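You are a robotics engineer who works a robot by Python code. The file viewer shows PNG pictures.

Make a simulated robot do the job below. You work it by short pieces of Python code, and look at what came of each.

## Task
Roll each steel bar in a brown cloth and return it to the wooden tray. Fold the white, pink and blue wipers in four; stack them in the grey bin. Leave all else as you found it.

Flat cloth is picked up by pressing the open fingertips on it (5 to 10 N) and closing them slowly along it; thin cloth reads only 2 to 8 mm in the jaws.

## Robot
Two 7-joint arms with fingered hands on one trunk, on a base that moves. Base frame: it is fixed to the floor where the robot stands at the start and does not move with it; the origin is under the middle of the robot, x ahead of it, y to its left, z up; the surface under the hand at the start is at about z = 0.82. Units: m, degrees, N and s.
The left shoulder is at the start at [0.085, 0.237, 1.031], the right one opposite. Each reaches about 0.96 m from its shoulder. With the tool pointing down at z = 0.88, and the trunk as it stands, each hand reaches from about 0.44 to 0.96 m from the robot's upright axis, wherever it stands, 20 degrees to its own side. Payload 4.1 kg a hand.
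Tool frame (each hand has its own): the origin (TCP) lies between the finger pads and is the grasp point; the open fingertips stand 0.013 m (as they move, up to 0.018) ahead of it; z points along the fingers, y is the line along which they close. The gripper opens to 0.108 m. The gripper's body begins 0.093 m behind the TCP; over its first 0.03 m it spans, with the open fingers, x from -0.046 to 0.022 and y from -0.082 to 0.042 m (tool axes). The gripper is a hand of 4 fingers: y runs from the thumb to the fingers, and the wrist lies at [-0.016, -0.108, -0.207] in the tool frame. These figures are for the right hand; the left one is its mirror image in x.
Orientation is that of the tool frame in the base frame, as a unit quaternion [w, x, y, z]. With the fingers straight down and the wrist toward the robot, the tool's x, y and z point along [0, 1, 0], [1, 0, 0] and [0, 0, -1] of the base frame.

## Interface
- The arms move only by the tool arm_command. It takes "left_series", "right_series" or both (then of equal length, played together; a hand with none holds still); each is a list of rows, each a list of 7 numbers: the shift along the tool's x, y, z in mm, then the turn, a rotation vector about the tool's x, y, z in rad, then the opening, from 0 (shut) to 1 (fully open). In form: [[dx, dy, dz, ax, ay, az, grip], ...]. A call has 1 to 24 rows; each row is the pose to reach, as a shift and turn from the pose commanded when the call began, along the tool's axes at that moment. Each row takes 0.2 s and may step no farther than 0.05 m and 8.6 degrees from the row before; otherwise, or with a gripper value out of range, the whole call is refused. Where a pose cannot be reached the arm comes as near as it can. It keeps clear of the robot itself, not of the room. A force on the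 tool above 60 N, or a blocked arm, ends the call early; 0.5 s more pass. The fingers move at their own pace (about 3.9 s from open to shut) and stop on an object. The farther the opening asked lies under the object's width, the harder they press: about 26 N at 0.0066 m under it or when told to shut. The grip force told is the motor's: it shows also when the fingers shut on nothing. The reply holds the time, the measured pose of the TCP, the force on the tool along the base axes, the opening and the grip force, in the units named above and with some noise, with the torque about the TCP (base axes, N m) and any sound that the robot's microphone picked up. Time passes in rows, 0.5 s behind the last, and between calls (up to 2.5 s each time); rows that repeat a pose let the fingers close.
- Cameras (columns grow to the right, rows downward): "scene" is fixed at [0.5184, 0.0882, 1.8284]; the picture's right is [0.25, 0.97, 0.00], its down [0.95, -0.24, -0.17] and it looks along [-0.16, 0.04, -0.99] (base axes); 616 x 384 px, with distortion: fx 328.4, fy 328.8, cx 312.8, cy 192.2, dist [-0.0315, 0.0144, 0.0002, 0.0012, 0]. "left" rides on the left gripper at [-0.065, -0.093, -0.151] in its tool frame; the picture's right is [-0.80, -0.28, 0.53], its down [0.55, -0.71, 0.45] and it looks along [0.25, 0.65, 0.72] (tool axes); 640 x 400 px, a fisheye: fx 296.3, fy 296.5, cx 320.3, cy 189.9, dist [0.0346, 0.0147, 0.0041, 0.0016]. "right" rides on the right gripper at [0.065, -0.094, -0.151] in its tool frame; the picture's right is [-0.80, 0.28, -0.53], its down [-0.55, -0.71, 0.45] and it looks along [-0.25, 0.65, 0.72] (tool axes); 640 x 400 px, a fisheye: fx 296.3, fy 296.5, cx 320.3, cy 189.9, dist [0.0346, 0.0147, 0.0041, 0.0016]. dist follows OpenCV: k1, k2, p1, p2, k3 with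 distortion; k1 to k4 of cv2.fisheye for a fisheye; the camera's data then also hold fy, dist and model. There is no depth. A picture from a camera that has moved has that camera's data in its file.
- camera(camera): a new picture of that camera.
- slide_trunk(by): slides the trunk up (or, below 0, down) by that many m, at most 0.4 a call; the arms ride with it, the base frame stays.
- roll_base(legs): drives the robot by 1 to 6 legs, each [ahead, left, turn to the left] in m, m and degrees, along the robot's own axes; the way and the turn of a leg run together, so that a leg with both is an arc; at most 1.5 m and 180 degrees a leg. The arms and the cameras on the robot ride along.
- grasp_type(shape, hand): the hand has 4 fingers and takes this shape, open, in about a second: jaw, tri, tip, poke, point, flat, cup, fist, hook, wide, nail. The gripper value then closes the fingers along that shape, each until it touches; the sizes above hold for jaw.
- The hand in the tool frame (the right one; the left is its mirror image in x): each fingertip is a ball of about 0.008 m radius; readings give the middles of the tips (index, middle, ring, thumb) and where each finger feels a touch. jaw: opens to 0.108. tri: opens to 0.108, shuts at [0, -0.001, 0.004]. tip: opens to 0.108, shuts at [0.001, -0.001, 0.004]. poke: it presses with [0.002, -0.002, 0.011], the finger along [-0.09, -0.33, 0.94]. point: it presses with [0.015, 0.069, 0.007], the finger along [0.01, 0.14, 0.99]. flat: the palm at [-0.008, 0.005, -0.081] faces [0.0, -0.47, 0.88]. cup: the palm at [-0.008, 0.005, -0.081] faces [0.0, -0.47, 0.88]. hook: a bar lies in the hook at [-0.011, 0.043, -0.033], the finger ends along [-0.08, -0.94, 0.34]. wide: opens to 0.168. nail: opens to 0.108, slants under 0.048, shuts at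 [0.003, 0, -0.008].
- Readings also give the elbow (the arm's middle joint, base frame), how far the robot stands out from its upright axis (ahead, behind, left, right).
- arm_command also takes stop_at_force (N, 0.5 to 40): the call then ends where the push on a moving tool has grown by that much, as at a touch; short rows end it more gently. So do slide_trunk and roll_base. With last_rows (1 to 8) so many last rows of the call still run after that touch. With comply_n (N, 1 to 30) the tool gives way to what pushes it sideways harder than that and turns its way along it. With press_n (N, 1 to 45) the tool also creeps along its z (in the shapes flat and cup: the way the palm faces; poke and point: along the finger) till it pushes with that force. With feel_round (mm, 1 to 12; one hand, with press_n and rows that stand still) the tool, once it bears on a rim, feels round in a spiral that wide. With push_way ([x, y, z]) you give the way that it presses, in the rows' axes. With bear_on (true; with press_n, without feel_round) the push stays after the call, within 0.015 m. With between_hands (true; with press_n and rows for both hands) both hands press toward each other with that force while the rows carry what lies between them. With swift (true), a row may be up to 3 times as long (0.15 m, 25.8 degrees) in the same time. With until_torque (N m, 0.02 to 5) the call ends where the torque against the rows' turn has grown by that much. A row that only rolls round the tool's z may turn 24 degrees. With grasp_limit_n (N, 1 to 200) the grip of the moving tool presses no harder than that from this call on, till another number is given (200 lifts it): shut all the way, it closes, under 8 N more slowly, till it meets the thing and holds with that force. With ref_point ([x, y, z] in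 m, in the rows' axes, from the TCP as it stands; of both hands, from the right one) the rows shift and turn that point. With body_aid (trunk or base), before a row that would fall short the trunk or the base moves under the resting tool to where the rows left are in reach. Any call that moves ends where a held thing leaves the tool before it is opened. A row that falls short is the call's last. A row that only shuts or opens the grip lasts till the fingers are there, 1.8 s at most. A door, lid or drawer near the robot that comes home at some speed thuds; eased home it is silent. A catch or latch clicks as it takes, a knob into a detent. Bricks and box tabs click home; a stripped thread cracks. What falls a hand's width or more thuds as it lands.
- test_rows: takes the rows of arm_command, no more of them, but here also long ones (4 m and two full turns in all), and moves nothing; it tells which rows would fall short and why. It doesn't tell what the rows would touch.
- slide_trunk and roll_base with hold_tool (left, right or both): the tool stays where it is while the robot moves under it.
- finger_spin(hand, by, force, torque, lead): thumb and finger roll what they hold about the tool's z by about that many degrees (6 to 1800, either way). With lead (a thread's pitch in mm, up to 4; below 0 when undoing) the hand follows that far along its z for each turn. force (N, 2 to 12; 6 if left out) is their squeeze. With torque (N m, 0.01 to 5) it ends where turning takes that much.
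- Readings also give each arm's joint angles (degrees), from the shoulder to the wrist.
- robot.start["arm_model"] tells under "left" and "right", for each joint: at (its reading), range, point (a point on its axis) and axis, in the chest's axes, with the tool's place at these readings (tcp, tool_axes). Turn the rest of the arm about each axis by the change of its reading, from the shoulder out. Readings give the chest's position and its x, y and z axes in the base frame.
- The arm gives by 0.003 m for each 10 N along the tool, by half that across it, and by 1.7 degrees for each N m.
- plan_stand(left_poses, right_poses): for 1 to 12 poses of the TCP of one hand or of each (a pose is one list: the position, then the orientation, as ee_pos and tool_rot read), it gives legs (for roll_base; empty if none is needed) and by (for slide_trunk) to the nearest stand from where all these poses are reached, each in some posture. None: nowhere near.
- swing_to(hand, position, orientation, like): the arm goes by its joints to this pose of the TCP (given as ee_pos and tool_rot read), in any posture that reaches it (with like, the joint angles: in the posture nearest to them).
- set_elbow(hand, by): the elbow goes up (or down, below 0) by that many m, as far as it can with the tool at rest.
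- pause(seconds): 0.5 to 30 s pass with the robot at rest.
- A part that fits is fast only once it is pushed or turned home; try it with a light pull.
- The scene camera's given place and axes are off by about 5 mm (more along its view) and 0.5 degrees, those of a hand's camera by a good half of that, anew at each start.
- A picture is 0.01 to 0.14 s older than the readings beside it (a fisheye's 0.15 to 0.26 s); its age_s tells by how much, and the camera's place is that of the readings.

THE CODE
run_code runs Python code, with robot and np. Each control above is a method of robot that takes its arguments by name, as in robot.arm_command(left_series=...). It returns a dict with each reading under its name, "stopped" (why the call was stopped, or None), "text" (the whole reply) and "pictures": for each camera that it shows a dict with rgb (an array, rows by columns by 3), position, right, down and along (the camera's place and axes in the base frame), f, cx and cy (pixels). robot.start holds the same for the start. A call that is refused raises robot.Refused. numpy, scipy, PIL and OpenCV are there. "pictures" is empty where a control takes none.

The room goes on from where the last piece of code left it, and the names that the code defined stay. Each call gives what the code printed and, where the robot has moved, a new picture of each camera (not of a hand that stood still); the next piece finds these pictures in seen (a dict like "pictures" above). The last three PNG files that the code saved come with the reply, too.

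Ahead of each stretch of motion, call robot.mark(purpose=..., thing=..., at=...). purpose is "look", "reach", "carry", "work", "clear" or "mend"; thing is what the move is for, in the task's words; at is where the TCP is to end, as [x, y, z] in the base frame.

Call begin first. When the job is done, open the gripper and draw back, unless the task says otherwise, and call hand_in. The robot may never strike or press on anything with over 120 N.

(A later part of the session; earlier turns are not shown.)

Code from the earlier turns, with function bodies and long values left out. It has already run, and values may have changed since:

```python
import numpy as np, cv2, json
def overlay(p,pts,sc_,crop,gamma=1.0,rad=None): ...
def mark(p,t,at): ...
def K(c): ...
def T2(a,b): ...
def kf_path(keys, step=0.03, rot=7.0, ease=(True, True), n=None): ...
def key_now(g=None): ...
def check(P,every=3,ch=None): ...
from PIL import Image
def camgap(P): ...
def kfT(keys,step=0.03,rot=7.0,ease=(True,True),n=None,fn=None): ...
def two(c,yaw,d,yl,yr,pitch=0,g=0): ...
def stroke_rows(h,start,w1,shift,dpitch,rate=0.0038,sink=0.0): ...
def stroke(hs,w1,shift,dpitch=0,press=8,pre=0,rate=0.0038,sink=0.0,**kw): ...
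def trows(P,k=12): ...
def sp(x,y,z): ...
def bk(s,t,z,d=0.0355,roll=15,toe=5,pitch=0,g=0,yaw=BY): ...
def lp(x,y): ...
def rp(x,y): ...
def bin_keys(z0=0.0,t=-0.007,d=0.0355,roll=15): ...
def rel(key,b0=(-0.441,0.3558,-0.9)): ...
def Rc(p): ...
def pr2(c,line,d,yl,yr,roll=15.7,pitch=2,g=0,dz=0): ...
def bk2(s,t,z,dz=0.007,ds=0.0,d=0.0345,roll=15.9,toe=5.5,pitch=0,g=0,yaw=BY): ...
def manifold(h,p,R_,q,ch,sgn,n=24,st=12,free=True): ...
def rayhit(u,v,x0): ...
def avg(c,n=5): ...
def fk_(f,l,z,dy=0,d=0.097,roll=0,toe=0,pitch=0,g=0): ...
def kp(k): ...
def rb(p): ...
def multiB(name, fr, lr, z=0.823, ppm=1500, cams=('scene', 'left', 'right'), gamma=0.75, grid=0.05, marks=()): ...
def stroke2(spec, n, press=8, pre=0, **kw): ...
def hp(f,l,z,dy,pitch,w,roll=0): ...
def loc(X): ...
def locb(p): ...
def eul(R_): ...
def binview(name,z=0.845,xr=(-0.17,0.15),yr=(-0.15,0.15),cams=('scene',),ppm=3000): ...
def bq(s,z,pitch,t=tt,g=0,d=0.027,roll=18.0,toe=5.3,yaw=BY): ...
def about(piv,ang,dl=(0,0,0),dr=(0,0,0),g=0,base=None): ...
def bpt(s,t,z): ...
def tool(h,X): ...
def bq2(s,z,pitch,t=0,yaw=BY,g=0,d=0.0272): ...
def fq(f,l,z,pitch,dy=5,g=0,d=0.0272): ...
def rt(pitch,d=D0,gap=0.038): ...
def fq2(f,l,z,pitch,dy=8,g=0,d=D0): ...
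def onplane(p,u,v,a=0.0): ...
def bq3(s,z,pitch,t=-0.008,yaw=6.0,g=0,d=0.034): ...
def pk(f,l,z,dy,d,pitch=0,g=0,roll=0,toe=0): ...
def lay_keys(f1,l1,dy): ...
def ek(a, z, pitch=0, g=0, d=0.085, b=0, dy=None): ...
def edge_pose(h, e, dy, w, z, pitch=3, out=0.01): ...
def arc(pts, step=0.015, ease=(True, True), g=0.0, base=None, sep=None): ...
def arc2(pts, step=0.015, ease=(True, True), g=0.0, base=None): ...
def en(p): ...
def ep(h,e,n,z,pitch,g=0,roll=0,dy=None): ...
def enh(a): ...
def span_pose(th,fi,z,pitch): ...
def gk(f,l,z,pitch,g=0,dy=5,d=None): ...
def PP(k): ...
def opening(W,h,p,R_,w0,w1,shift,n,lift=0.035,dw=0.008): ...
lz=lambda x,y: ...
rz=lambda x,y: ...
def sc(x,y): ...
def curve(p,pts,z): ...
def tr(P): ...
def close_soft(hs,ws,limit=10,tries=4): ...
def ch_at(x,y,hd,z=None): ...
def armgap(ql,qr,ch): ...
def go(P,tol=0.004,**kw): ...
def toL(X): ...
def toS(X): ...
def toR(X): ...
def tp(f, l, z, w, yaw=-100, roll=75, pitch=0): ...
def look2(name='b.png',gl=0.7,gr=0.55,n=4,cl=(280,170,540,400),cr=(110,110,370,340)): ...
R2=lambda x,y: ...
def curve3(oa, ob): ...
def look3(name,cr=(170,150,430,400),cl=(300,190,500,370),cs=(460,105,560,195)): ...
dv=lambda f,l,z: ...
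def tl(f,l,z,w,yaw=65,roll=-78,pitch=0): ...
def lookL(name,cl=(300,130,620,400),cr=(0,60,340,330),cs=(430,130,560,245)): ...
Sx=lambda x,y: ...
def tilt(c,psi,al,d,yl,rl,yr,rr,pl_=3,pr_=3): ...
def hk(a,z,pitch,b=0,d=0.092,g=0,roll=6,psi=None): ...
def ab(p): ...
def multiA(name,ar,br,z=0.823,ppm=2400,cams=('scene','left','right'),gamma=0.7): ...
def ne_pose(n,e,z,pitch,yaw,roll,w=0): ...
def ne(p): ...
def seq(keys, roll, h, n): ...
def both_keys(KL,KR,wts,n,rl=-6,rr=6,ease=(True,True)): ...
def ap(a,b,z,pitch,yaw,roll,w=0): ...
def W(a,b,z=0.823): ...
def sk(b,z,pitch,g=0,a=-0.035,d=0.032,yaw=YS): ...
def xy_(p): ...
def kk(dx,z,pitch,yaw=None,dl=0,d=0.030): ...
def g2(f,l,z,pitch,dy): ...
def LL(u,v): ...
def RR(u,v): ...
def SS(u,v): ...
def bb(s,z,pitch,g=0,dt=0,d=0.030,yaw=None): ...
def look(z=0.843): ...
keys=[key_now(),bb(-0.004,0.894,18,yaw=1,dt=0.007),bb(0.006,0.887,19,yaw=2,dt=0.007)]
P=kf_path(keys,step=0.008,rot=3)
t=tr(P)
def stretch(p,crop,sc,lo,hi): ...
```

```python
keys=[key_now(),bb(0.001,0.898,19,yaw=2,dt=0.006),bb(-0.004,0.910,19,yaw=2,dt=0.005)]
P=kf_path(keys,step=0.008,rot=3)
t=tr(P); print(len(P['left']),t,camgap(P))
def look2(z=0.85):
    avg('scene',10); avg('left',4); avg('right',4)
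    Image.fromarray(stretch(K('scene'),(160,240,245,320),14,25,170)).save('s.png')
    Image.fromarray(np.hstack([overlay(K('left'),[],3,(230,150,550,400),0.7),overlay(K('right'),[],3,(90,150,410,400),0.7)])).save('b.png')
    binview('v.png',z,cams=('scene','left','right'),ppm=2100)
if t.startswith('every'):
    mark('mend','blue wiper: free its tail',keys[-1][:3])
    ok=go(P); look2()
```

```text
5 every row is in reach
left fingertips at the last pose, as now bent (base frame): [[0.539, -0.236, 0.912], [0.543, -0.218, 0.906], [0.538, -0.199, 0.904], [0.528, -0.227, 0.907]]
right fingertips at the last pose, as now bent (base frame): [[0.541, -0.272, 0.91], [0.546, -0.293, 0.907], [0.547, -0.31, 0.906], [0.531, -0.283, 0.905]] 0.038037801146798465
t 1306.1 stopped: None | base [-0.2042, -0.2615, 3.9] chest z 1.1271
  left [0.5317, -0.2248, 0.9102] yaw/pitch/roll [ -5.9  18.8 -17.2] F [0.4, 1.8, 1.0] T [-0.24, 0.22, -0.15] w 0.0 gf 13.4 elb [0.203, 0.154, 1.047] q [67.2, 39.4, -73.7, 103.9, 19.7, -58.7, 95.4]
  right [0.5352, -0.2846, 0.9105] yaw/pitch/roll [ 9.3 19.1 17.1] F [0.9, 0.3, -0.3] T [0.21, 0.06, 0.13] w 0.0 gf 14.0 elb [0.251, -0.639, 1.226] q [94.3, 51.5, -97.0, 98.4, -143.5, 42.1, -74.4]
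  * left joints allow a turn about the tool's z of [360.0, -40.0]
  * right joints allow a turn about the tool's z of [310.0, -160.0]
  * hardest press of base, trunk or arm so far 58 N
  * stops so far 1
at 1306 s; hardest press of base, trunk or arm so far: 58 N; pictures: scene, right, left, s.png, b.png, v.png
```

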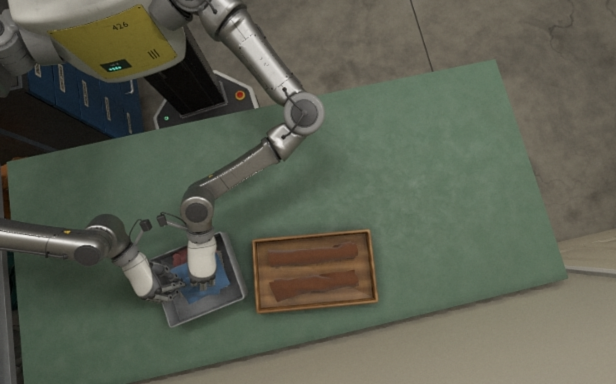

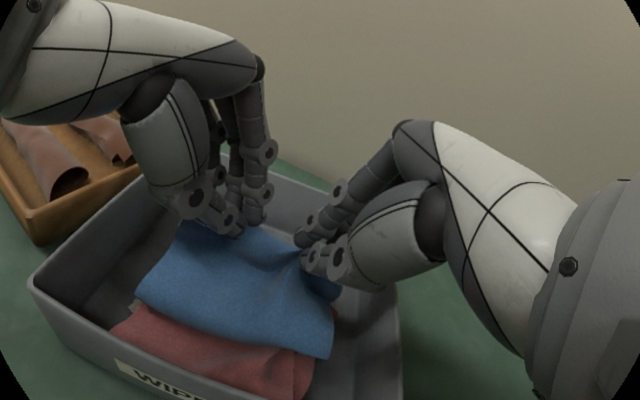

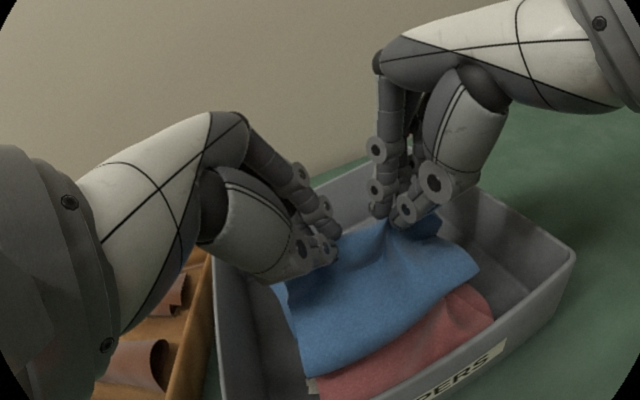

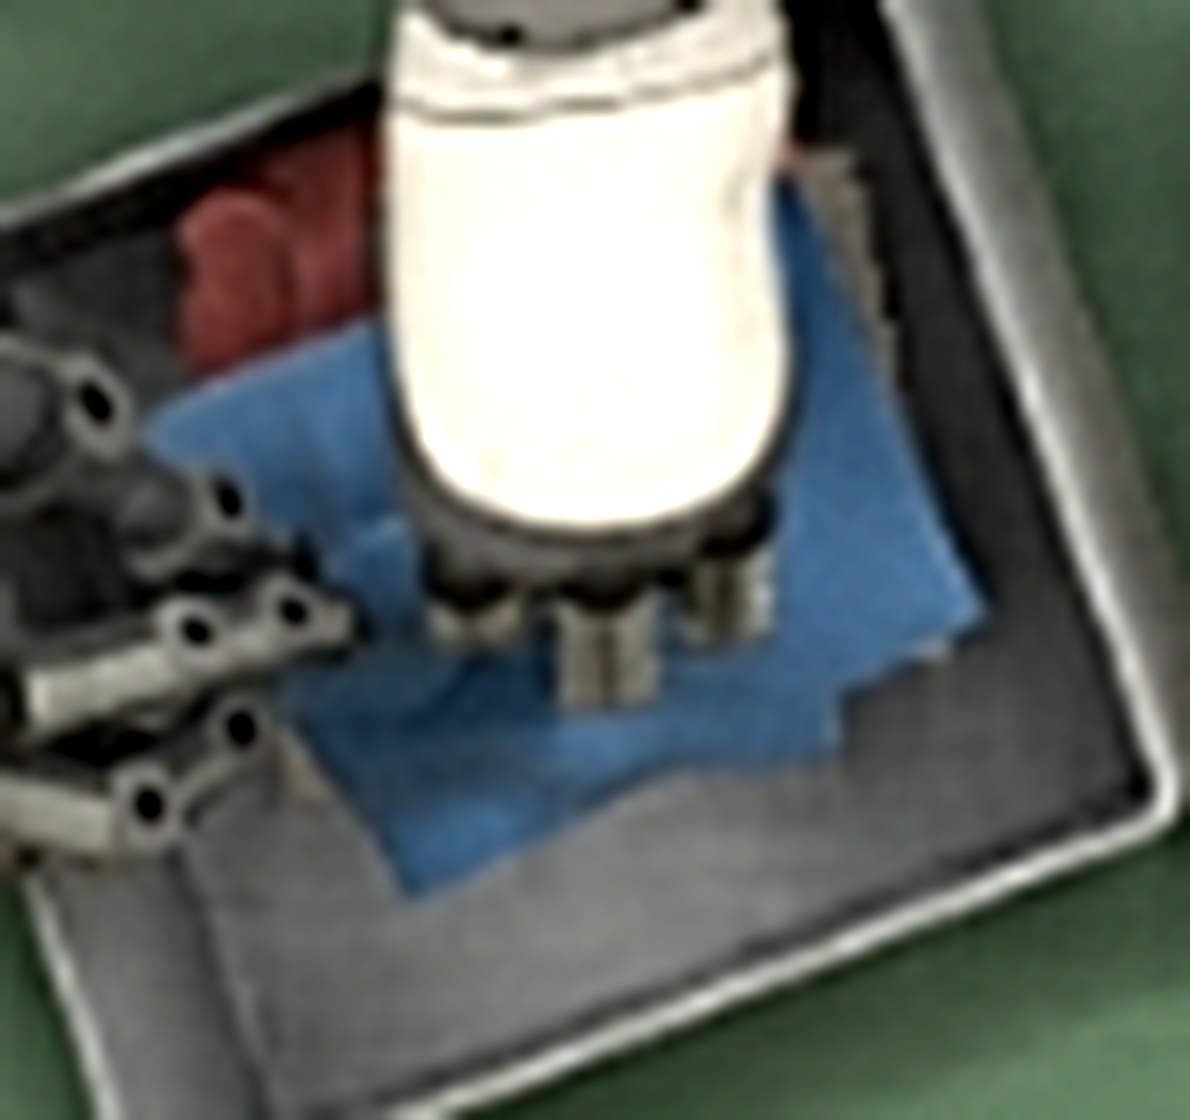

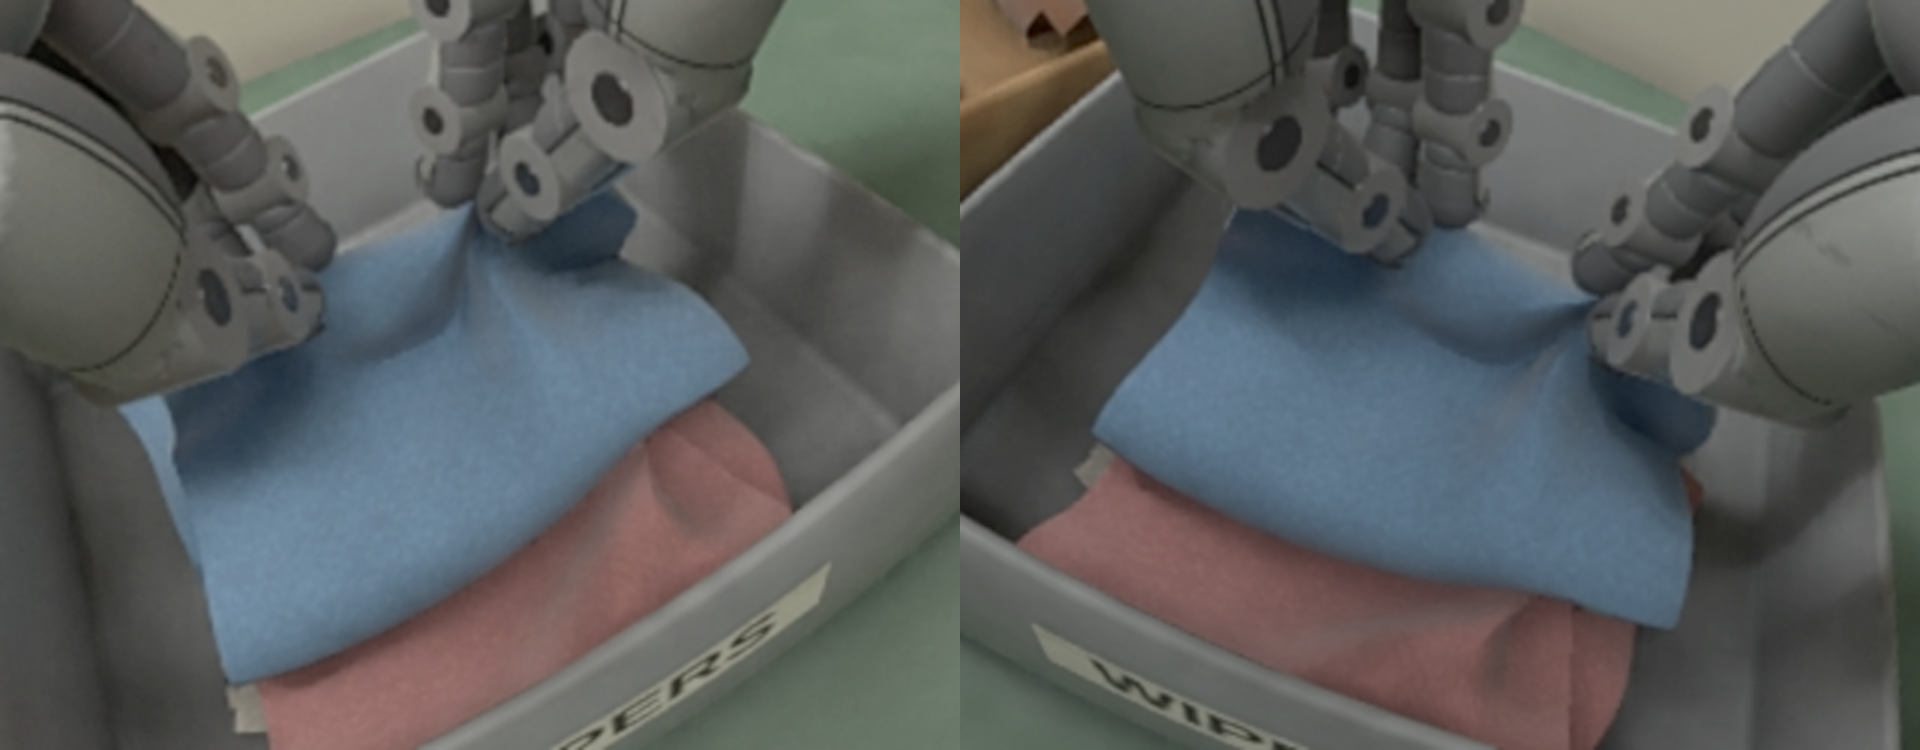

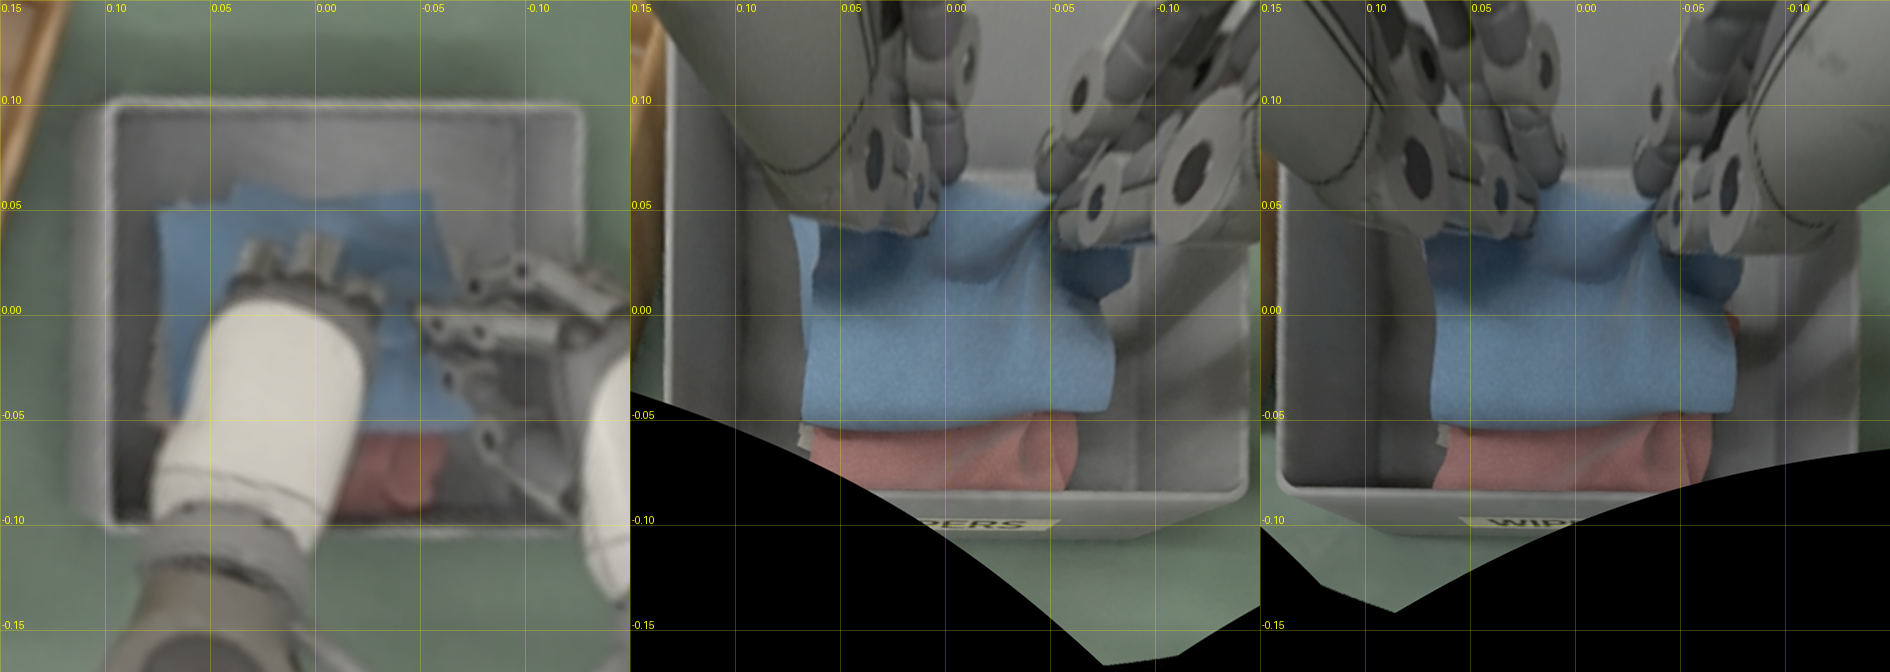

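```python
keys=[key_now(),bb(0.008,0.904,20,yaw=2,dt=0.006),bb(0.011,0.890,20,yaw=2,dt=0.007),bb(0.004,0.876,17,yaw=2,dt=0.007),bb(-0.002,0.866,13,yaw=2,dt=0.007)]
P=kf_path(keys,step=0.008,rot=3)
t=tr(P); print(len(P['left']),t,camgap(P)); check(P)
if t.startswith('every'):
    mark('work','blue wiper: second fold',keys[-1][:3])
    ok=go(P); look2()
```

```text
9 every row is in reach
left fingertips at the last pose, as now bent (base frame): [[0.541, -0.234, 0.867], [0.545, -0.216, 0.861], [0.54, -0.197, 0.86], [0.529, -0.225, 0.864]]
right fingertips at the last pose, as now bent (base frame): [[0.543, -0.27, 0.865], [0.547, -0.291, 0.863], [0.549, -0.308, 0.862], [0.532, -0.281, 0.862]] 0.038051612480474804
left err 0.0000 margin [(42, 3), (44, 3), (44, 3), (45, 3)] clear 0.06 [ 63.  36. -71.  99.  25. -58.  88.]
right err 0.0000 margin [(19, 4), (20, 4), (25, 7), (28, 7)] clear 0.074 [  85.   50.  -89.   92. -135.   40.  -90.]
t 1309.2 stopped: None | base [-0.2042, -0.2615, 3.9] chest z 1.1273
  left [0.5342, -0.2226, 0.8665] yaw/pitch/roll [ -5.1  13.1 -16.7] F [0.5, 1.1, 2.0] T [-0.3, 0.18, -0.19] w 0.0 gf 13.9 elb [0.205, 0.146, 1.041] q [66.9, 38.1, -75.9, 99.7, 24.6, -55.6, 92.9]
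  right [0.5378, -0.2832, 0.8666] yaw/pitch/roll [ 9.  12.9 16.5] F [-0.9, 0.8, -0.5] T [0.21, -0.32, 0.16] w 0.0 gf 13.9 elb [0.261, -0.621, 1.214] q [93.5, 48.1, -101.0, 91.4, -135.9, 35.8, -80.2]
  * left joints allow a turn about the tool's z of [140.0, -40.0]
  * right joints allow a turn about the tool's z of [180.0, -150.0]
  * hardest press of base, trunk or arm so far 58 N
  * stops so far 1
at 1309 s; hardest press of base, trunk or arm so far: 58 N; pictures: scene, right, left, s.png, b.png, v.png
```

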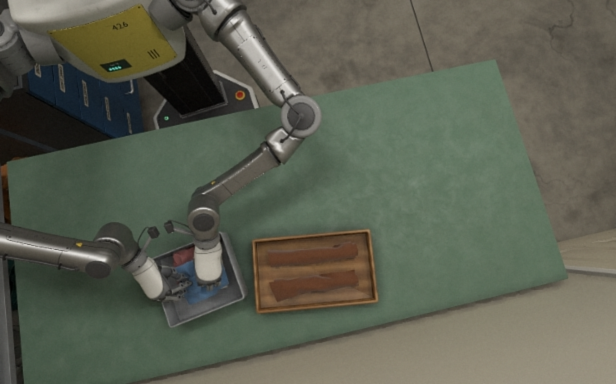

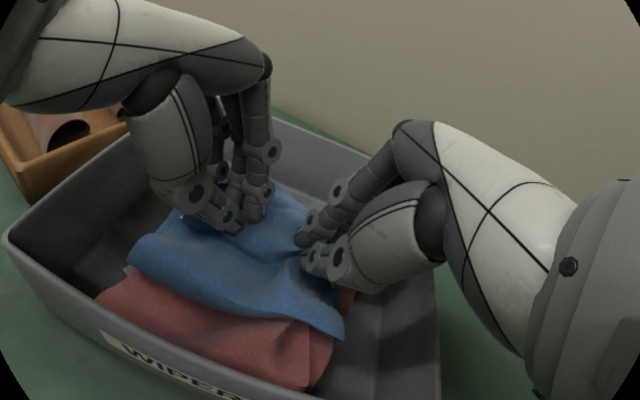

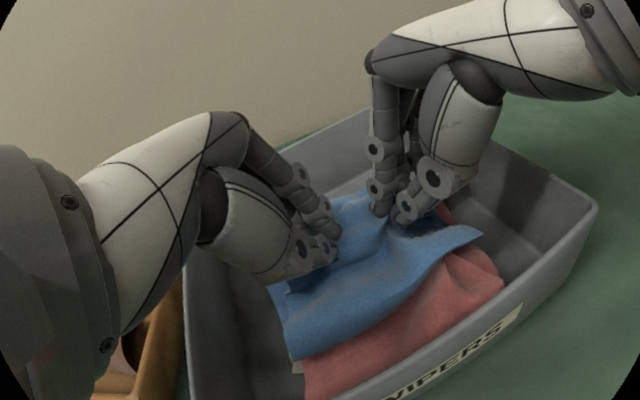

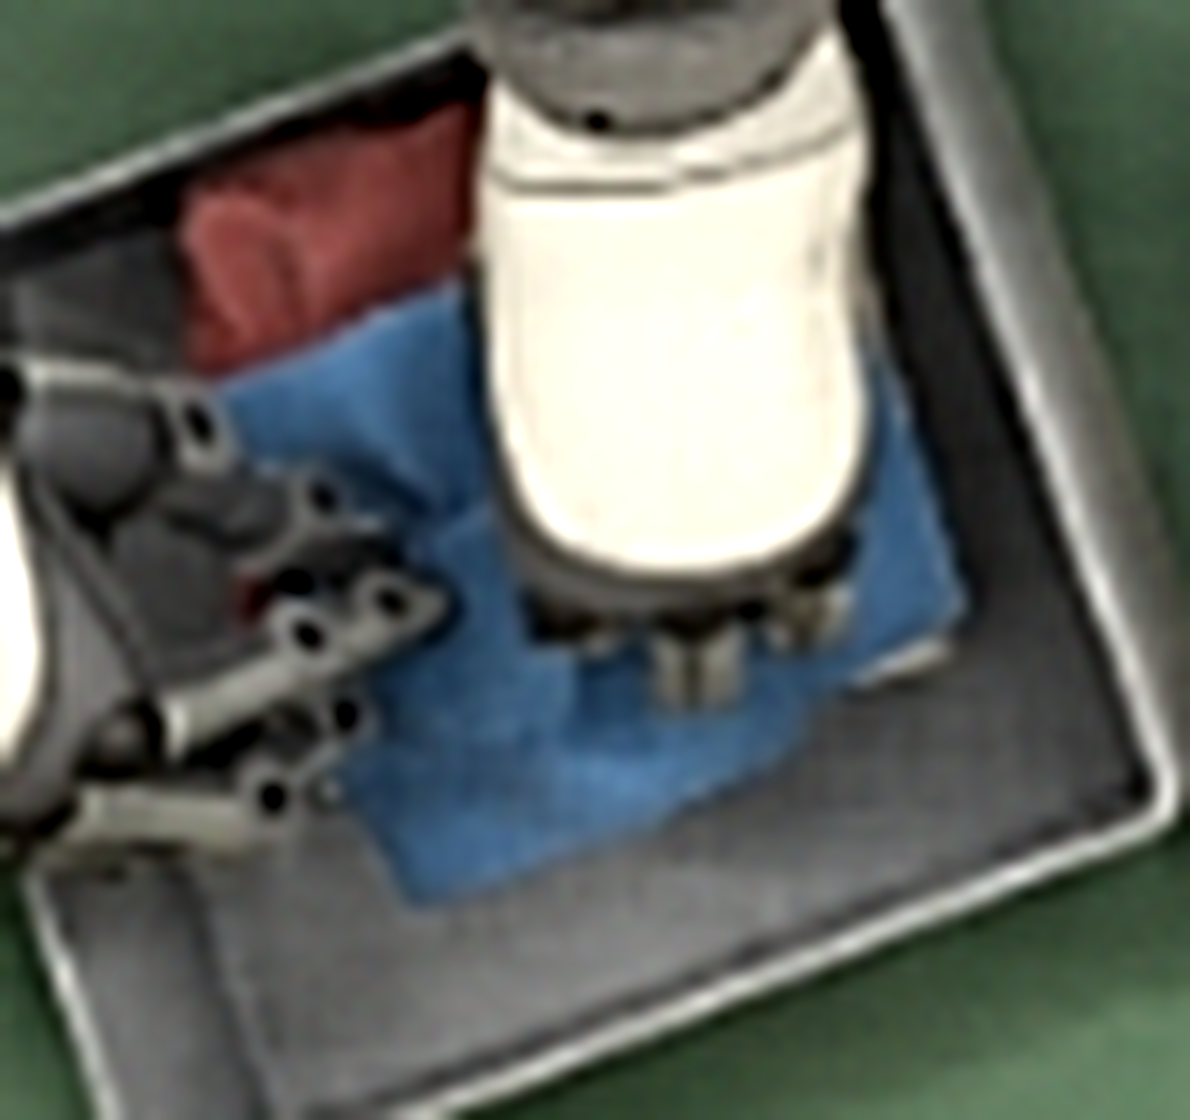

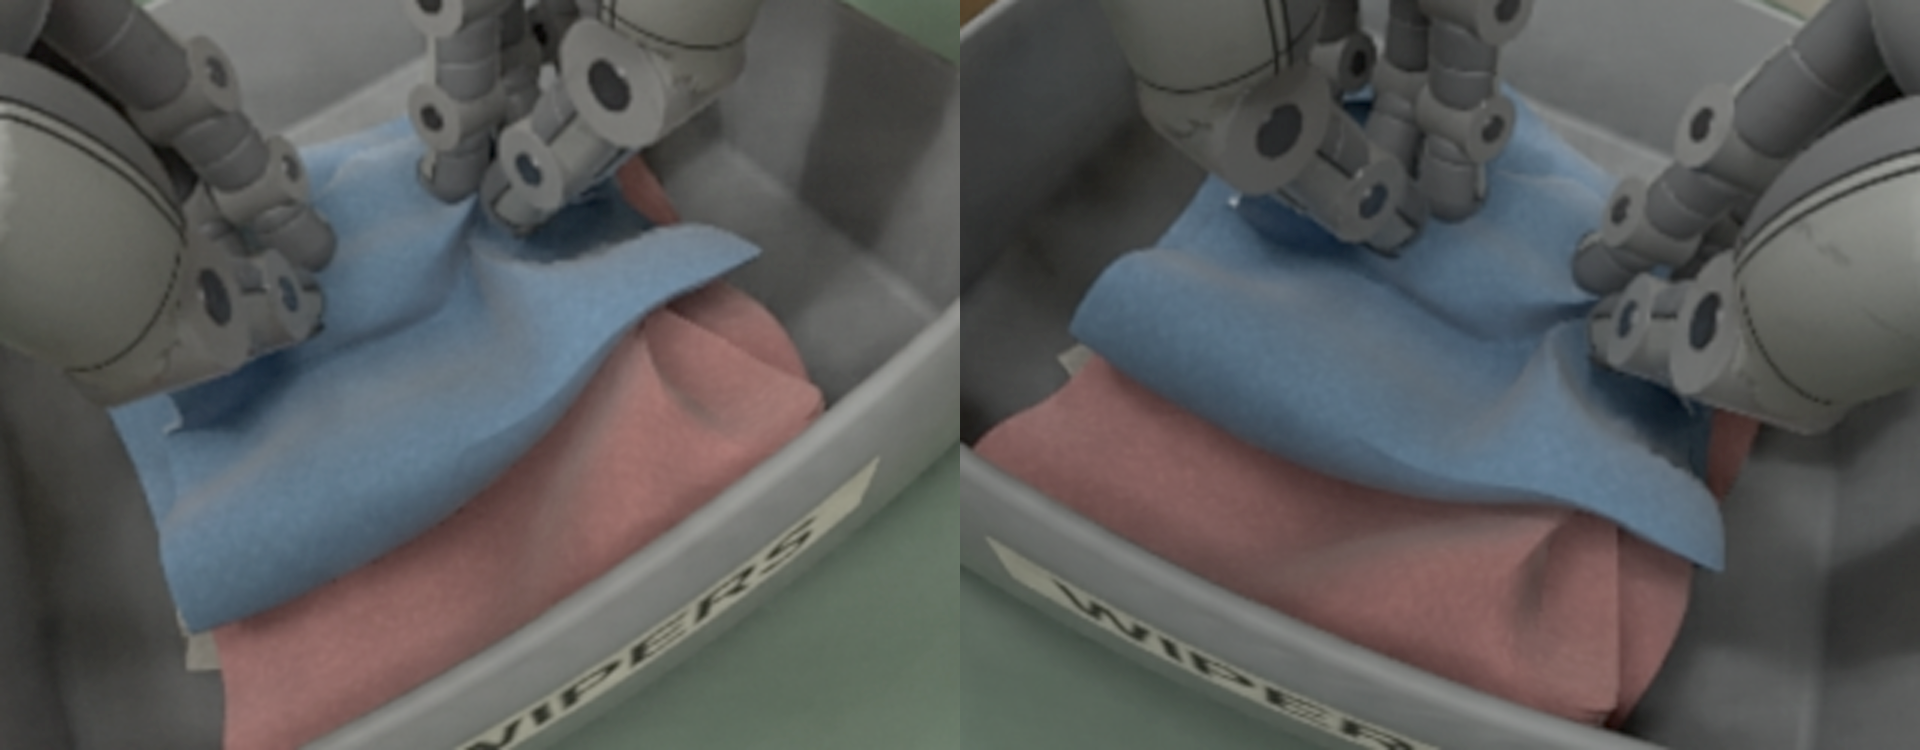

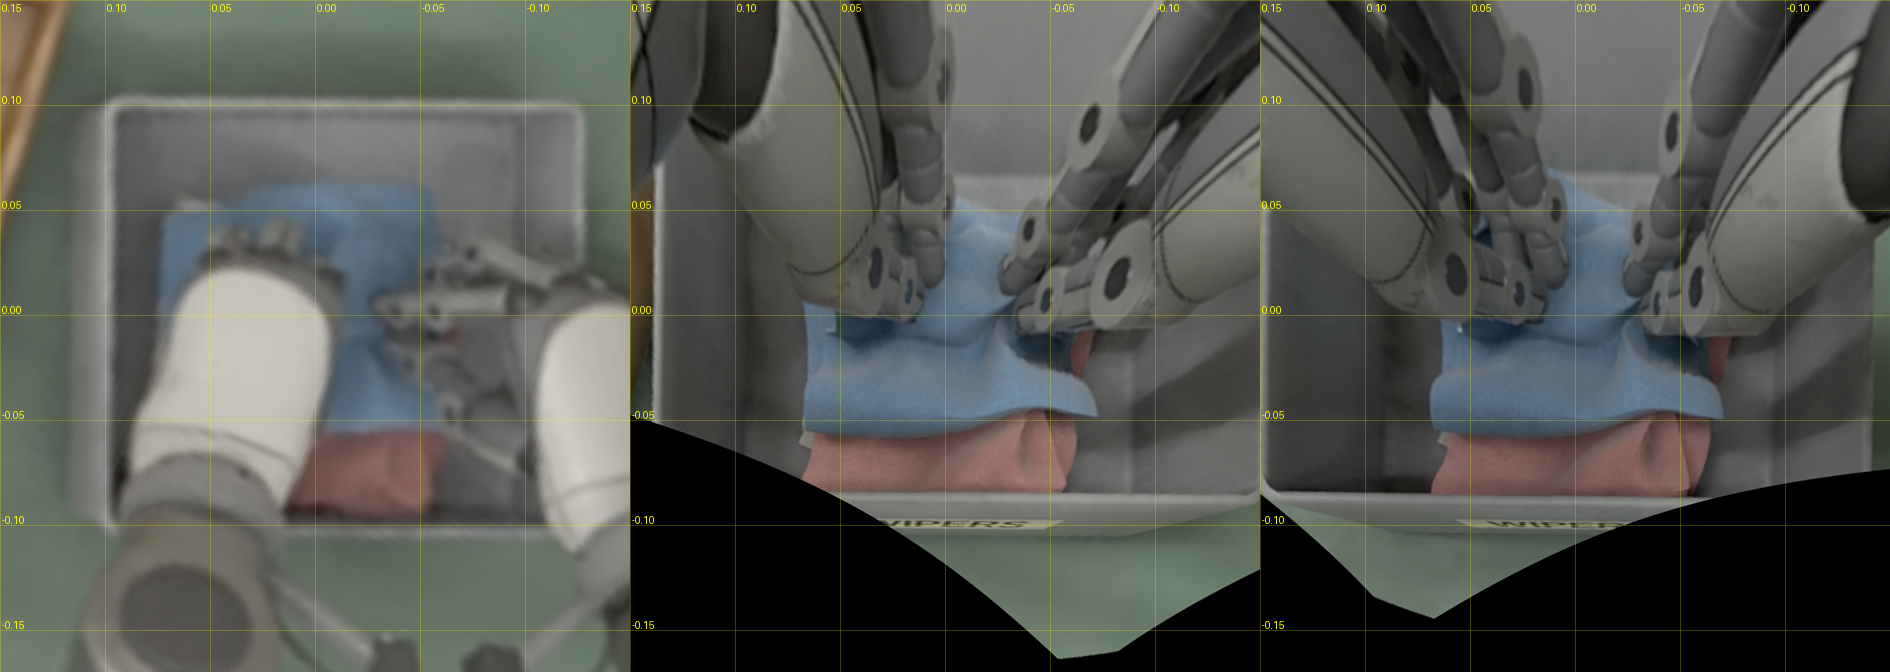

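```python
keys=[key_now(),bb(0.003,0.8655,11,g=0.012/0.108,yaw=2,dt=0.007),bb(0.010,0.8655,9,g=0.026/0.108,yaw=2,dt=0.007),bb(0.014,0.868,8,g=0.034/0.108,yaw=2,dt=0.007)]
P=kf_path(keys,step=0.006,rot=3,n=7,ease=(False,True))
P2=kf_path([keys[-1],bb(0.014,0.885,6,g=0.036/0.108,yaw=2,dt=0.007),bb(0.012,0.905,3,g=0.036/0.108,yaw=2,dt=0.007,d=0.034)],step=0.012)
for h in P: P[h]=P[h]+P2[h]
t=tr(P); print(len(P['left']),t,camgap(P)); check(P)
if t.startswith('every'):
    mark('clear','blue wiper',PP(keys[-1])[0][0]+[0,0,0.04])
    ok=go(P); look2()
```

```text
12 every row is in reach
left fingertips at the last pose, as now bent (base frame): [[0.554, -0.229, 0.904], [0.558, -0.211, 0.898], [0.554, -0.192, 0.899], [0.543, -0.221, 0.904]]
right fingertips at the last pose, as now bent (base frame): [[0.556, -0.274, 0.903], [0.561, -0.294, 0.901], [0.563, -0.312, 0.9], [0.546, -0.285, 0.902]] 0.03784084142205617
left err 0.0000 margin [(43, 7), (43, 7), (44, 7), (46, 7), (48, 7)] clear 0.06 [ 74.  37. -72.  95.  47. -60.  79.]
right err 0.0000 margin [(22, 7), (20, 7), (20, 7), (23, 7), (25, 7)] clear 0.076 [  93.   49.  -96.   80. -103.   38. -115.]
t 1312.0 stopped: None | base [-0.2042, -0.2615, 3.9] chest z 1.1275
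  left [0.5477, -0.2182, 0.9054] yaw/pitch/roll [ -3.8   3.4 -15.3] F [1.8, 3.3, 0.5] T [-0.5, 0.23, -0.36] w 0.0346 gf 0.0 elb [0.224, 0.133, 1.103] q [76.7, 38.8, -76.6, 95.6, 47.2, -56.7, 82.9]
  right [0.5517, -0.2869, 0.9056] yaw/pitch/roll [ 7.8  3.1 15.2] F [-0.8, 0.4, -1.0] T [-0.09, -0.03, 0.15] w 0.0356 gf 0.1 elb [0.257, -0.601, 1.257] q [101.5, 46.8, -110.7, 79.9, -96.7, 28.3, -111.9]
  * left joints allow a turn about the tool's z of [40.0, -40.0]
  * right joints allow a turn about the tool's z of [120.0, -10.0]
  * hardest press of base, trunk or arm so far 58 N
  * stops so far 1
at 1312 s; hardest press of base, trunk or arm so far: 58 N; pictures: scene, right, left, s.png, b.png, v.png
```

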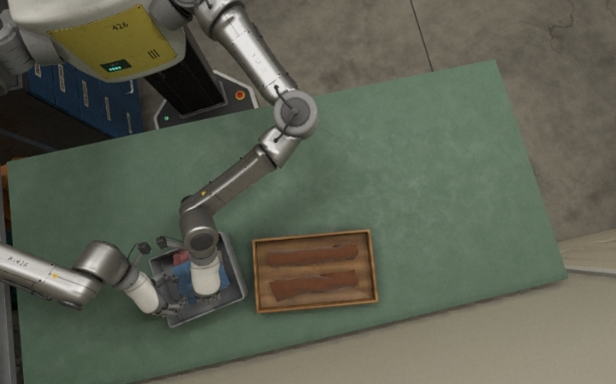

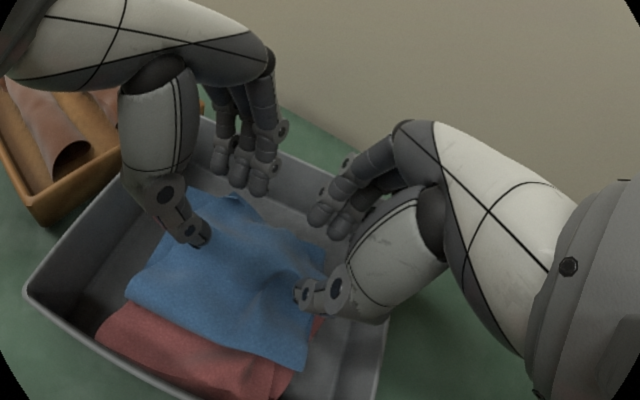

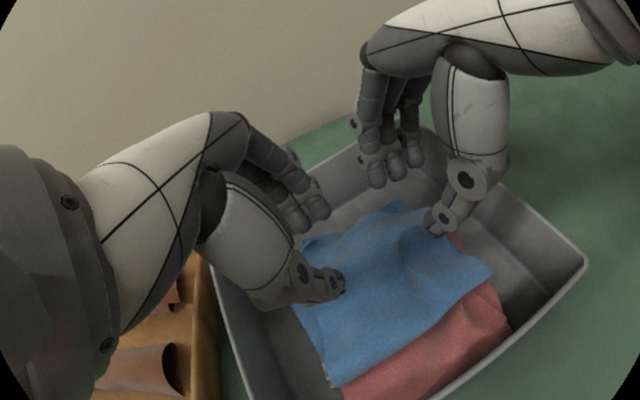

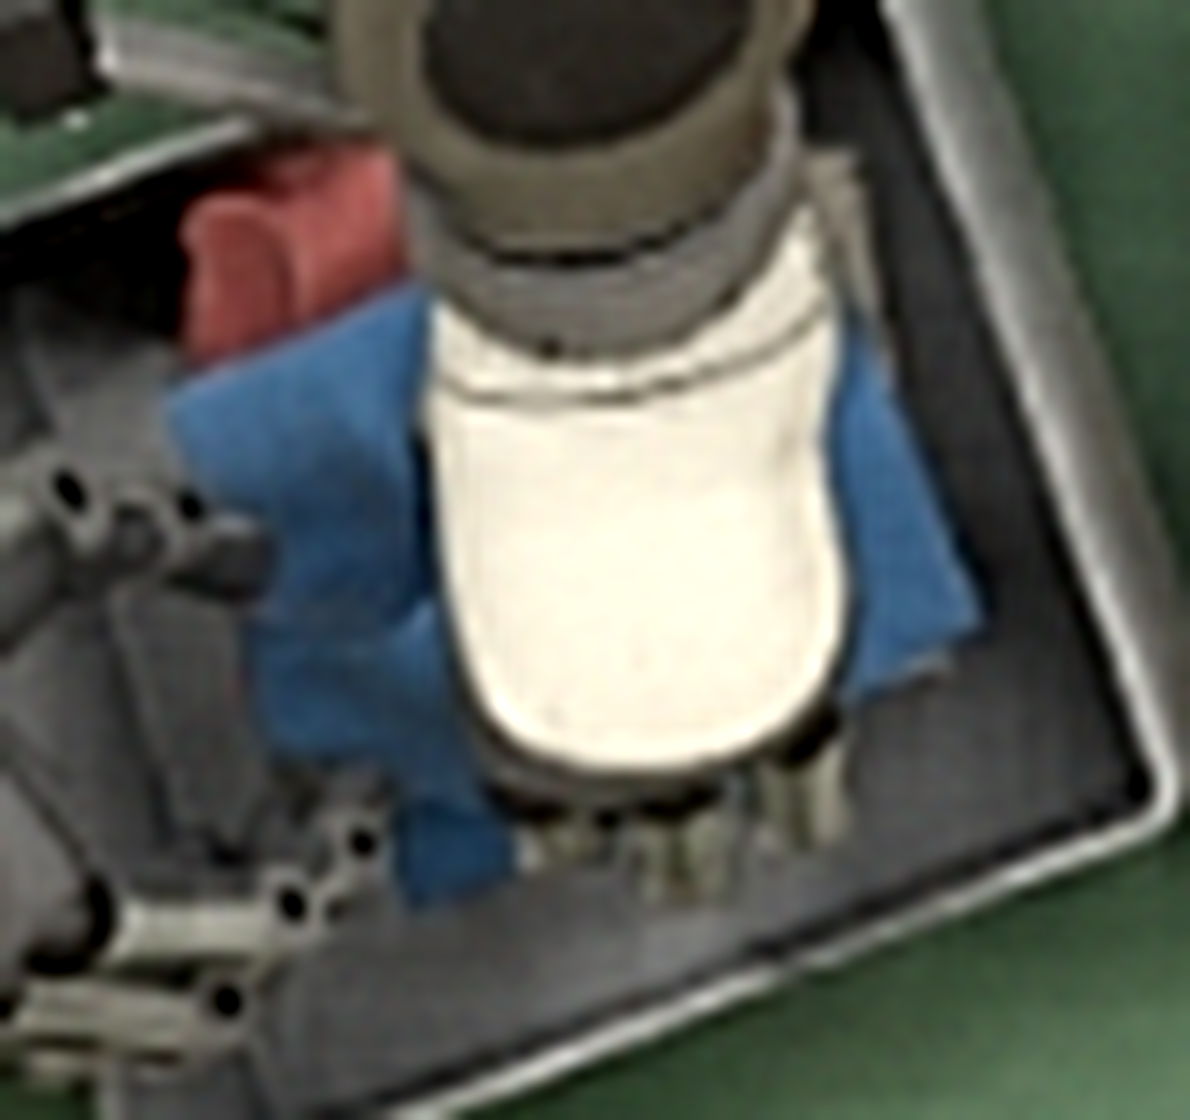

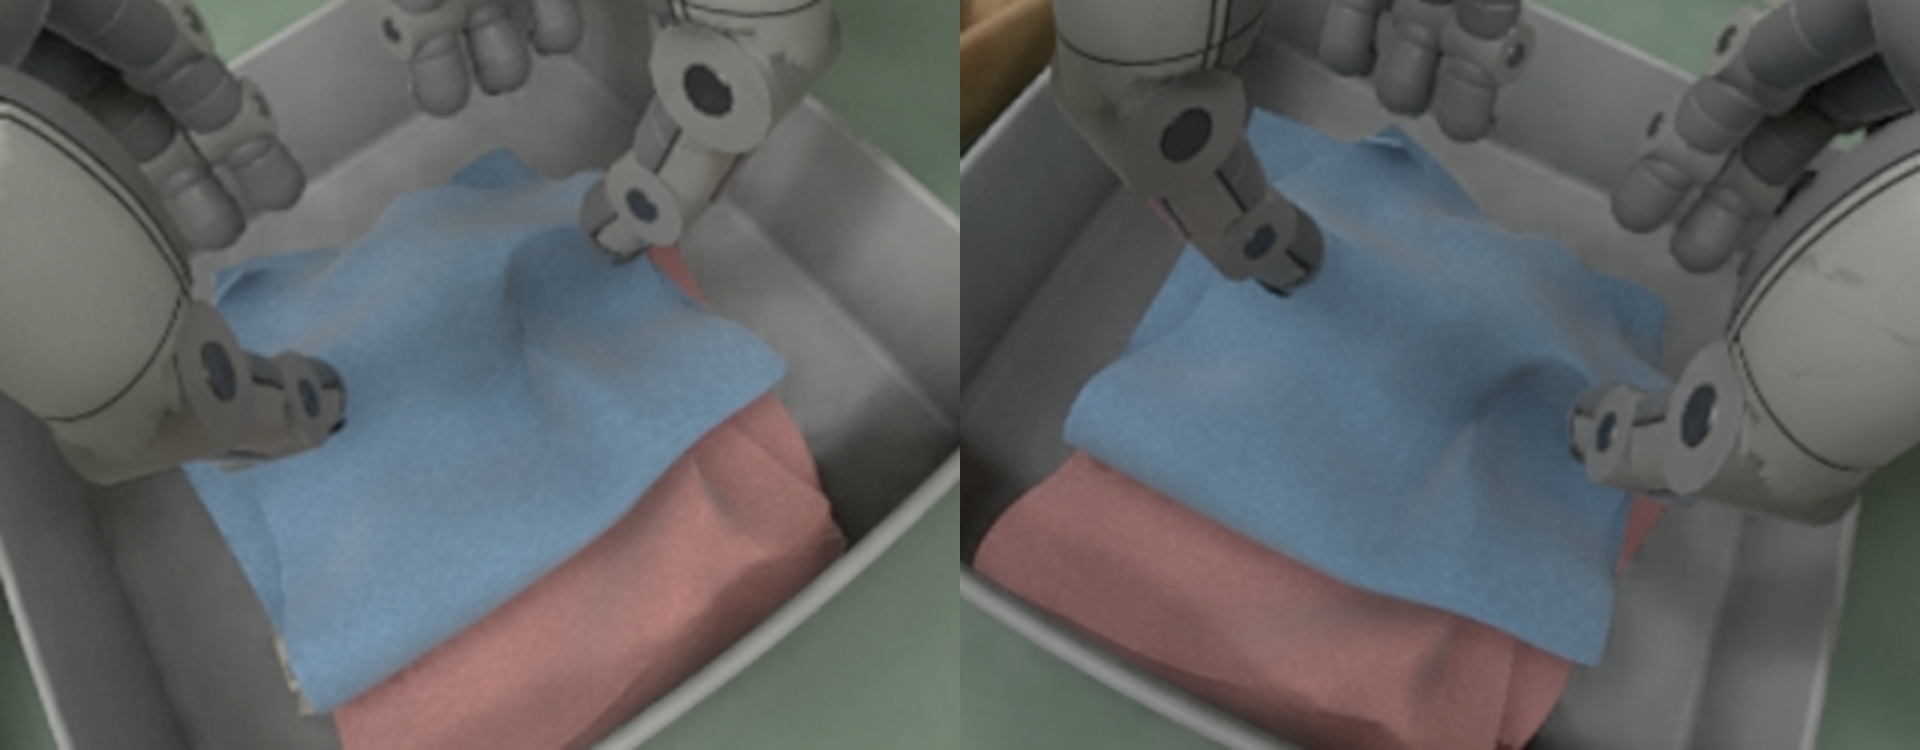

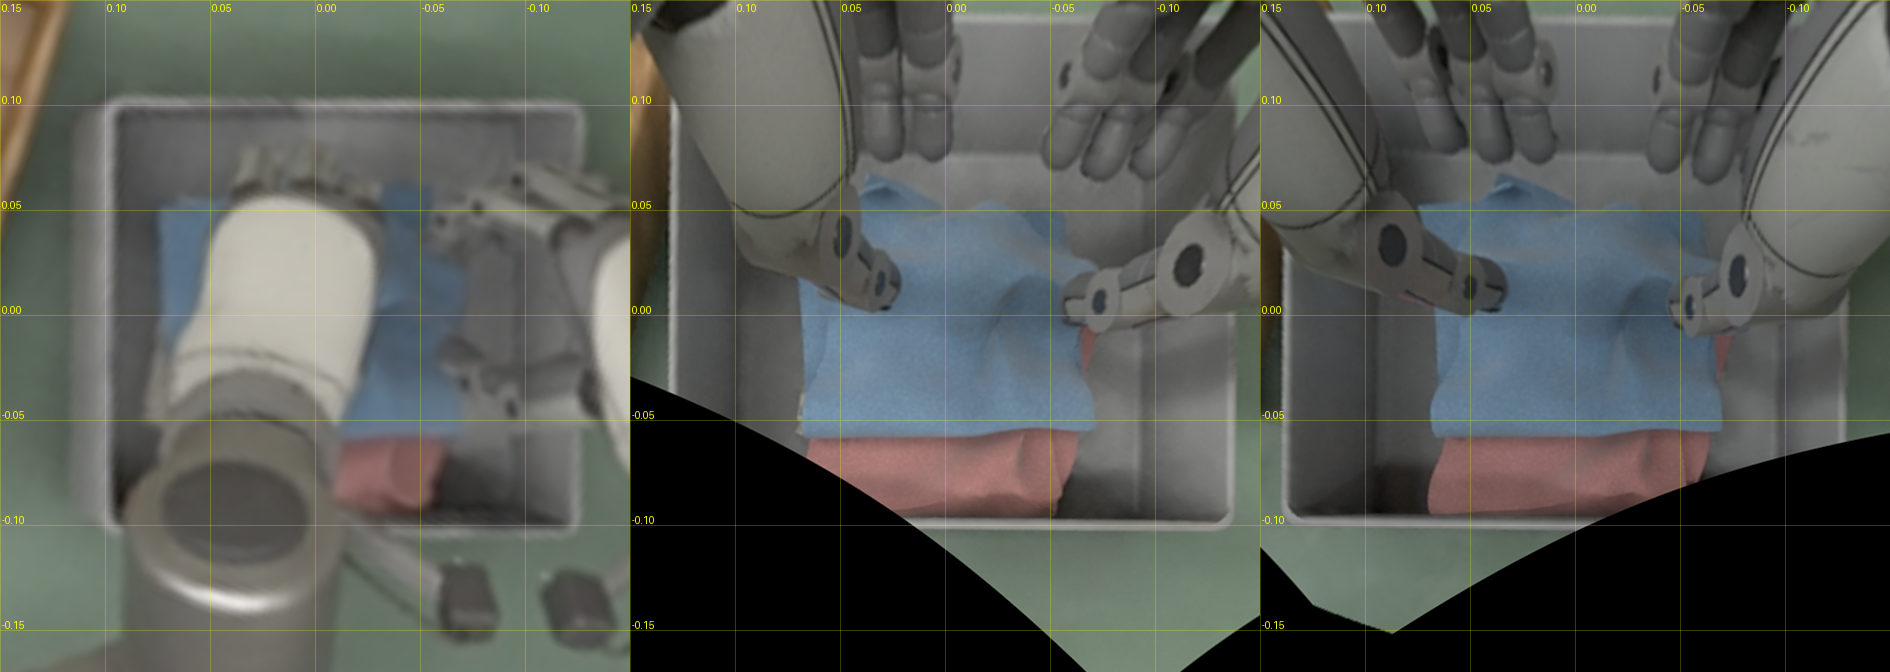

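```python
k0=key_now()
keys=[k0,bk(0.012,-0.008,0.945,0.05,12,4,2,0.45,2),bk(0.0,0.005,1.0,0.10,6,2,2,0.7,2),bk(-0.02,0.03,1.04,0.16,2,0,3,0.9,2)]
P=kf_path(keys,step=0.025,rot=5)
t=tr(P); print(len(P['left']),t,camgap(P)); check(P)
if t.startswith('every'):
    mark('clear','blue wiper and grey bin',PP(keys[-1])[0][0])
    ok=go(P)
    avg('scene',12); avg('left',4); avg('right',4)
    Image.fromarray(overlay(K('scene'),[],7,(130,210,400,340),0.8)).save('s.png')
    Image.fromarray(np.vstack([overlay(K('left'),[],2,(0,0,640,400),0.8),overlay(K('right'),[],2,(0,0,640,400),0.8)])).save('b.png')
    binview('v.png',0.848,cams=('scene','left','right'),ppm=2100)
```

```text
12 every row is in reach
left fingertips at the last pose, as now bent (base frame): [[0.533, -0.063, 1.038], [0.532, -0.045, 1.037], [0.531, -0.028, 1.04], [0.48, -0.055, 1.036]]
right fingertips at the last pose, as now bent (base frame): [[0.544, -0.367, 1.038], [0.545, -0.385, 1.038], [0.545, -0.402, 1.041], [0.492, -0.379, 1.036]] 0.03941360798117585
left err 0.0000 margin [(47, 3), (43, 3), (38, 3), (34, 3), (34, 3)] clear 0.134 [ 87.  60. -75. 110.  62. -71.  74.]
right err 0.0000 margin [(21, 7), (30, 7), (37, 7), (43, 7), (46, 7)] clear 0.153 [ 106.   61.  -95.   90. -100.   58. -119.]
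t 1315.0 stopped: None | base [-0.2042, -0.2615, 3.9] chest z 1.1283
  left [0.5063, -0.0554, 1.0402] yaw/pitch/roll [ 1.8  3.  -2.3] F [0.8, 1.6, 1.1] T [-0.36, 0.06, -0.17] w 0.0996 gf 0.1 elb [0.161, 0.226, 1.213] q [87.3, 59.9, -74.5, 109.9, 61.7, -71.0, 73.9]
  right [0.5183, -0.3761, 1.0398] yaw/pitch/roll [2.  2.9 2. ] F [-1.4, 0.7, 0.3] T [-0.15, -0.1, -0.12] w 0.0961 gf 0.0 elb [0.195, -0.646, 1.35] q [117.1, 58.3, -112.6, 89.7, -92.1, 47.9, -118.0]
  * left joints allow a turn about the tool's z of [140.0, -140.0]
  * right joints allow a turn about the tool's z of [140.0, -30.0]
  * hardest press of base, trunk or arm so far 58 N
  * stops so far 1
at 1315 s; hardest press of base, trunk or arm so far: 58 N; pictures: scene, right, left, s.png, b.png, v.png
```

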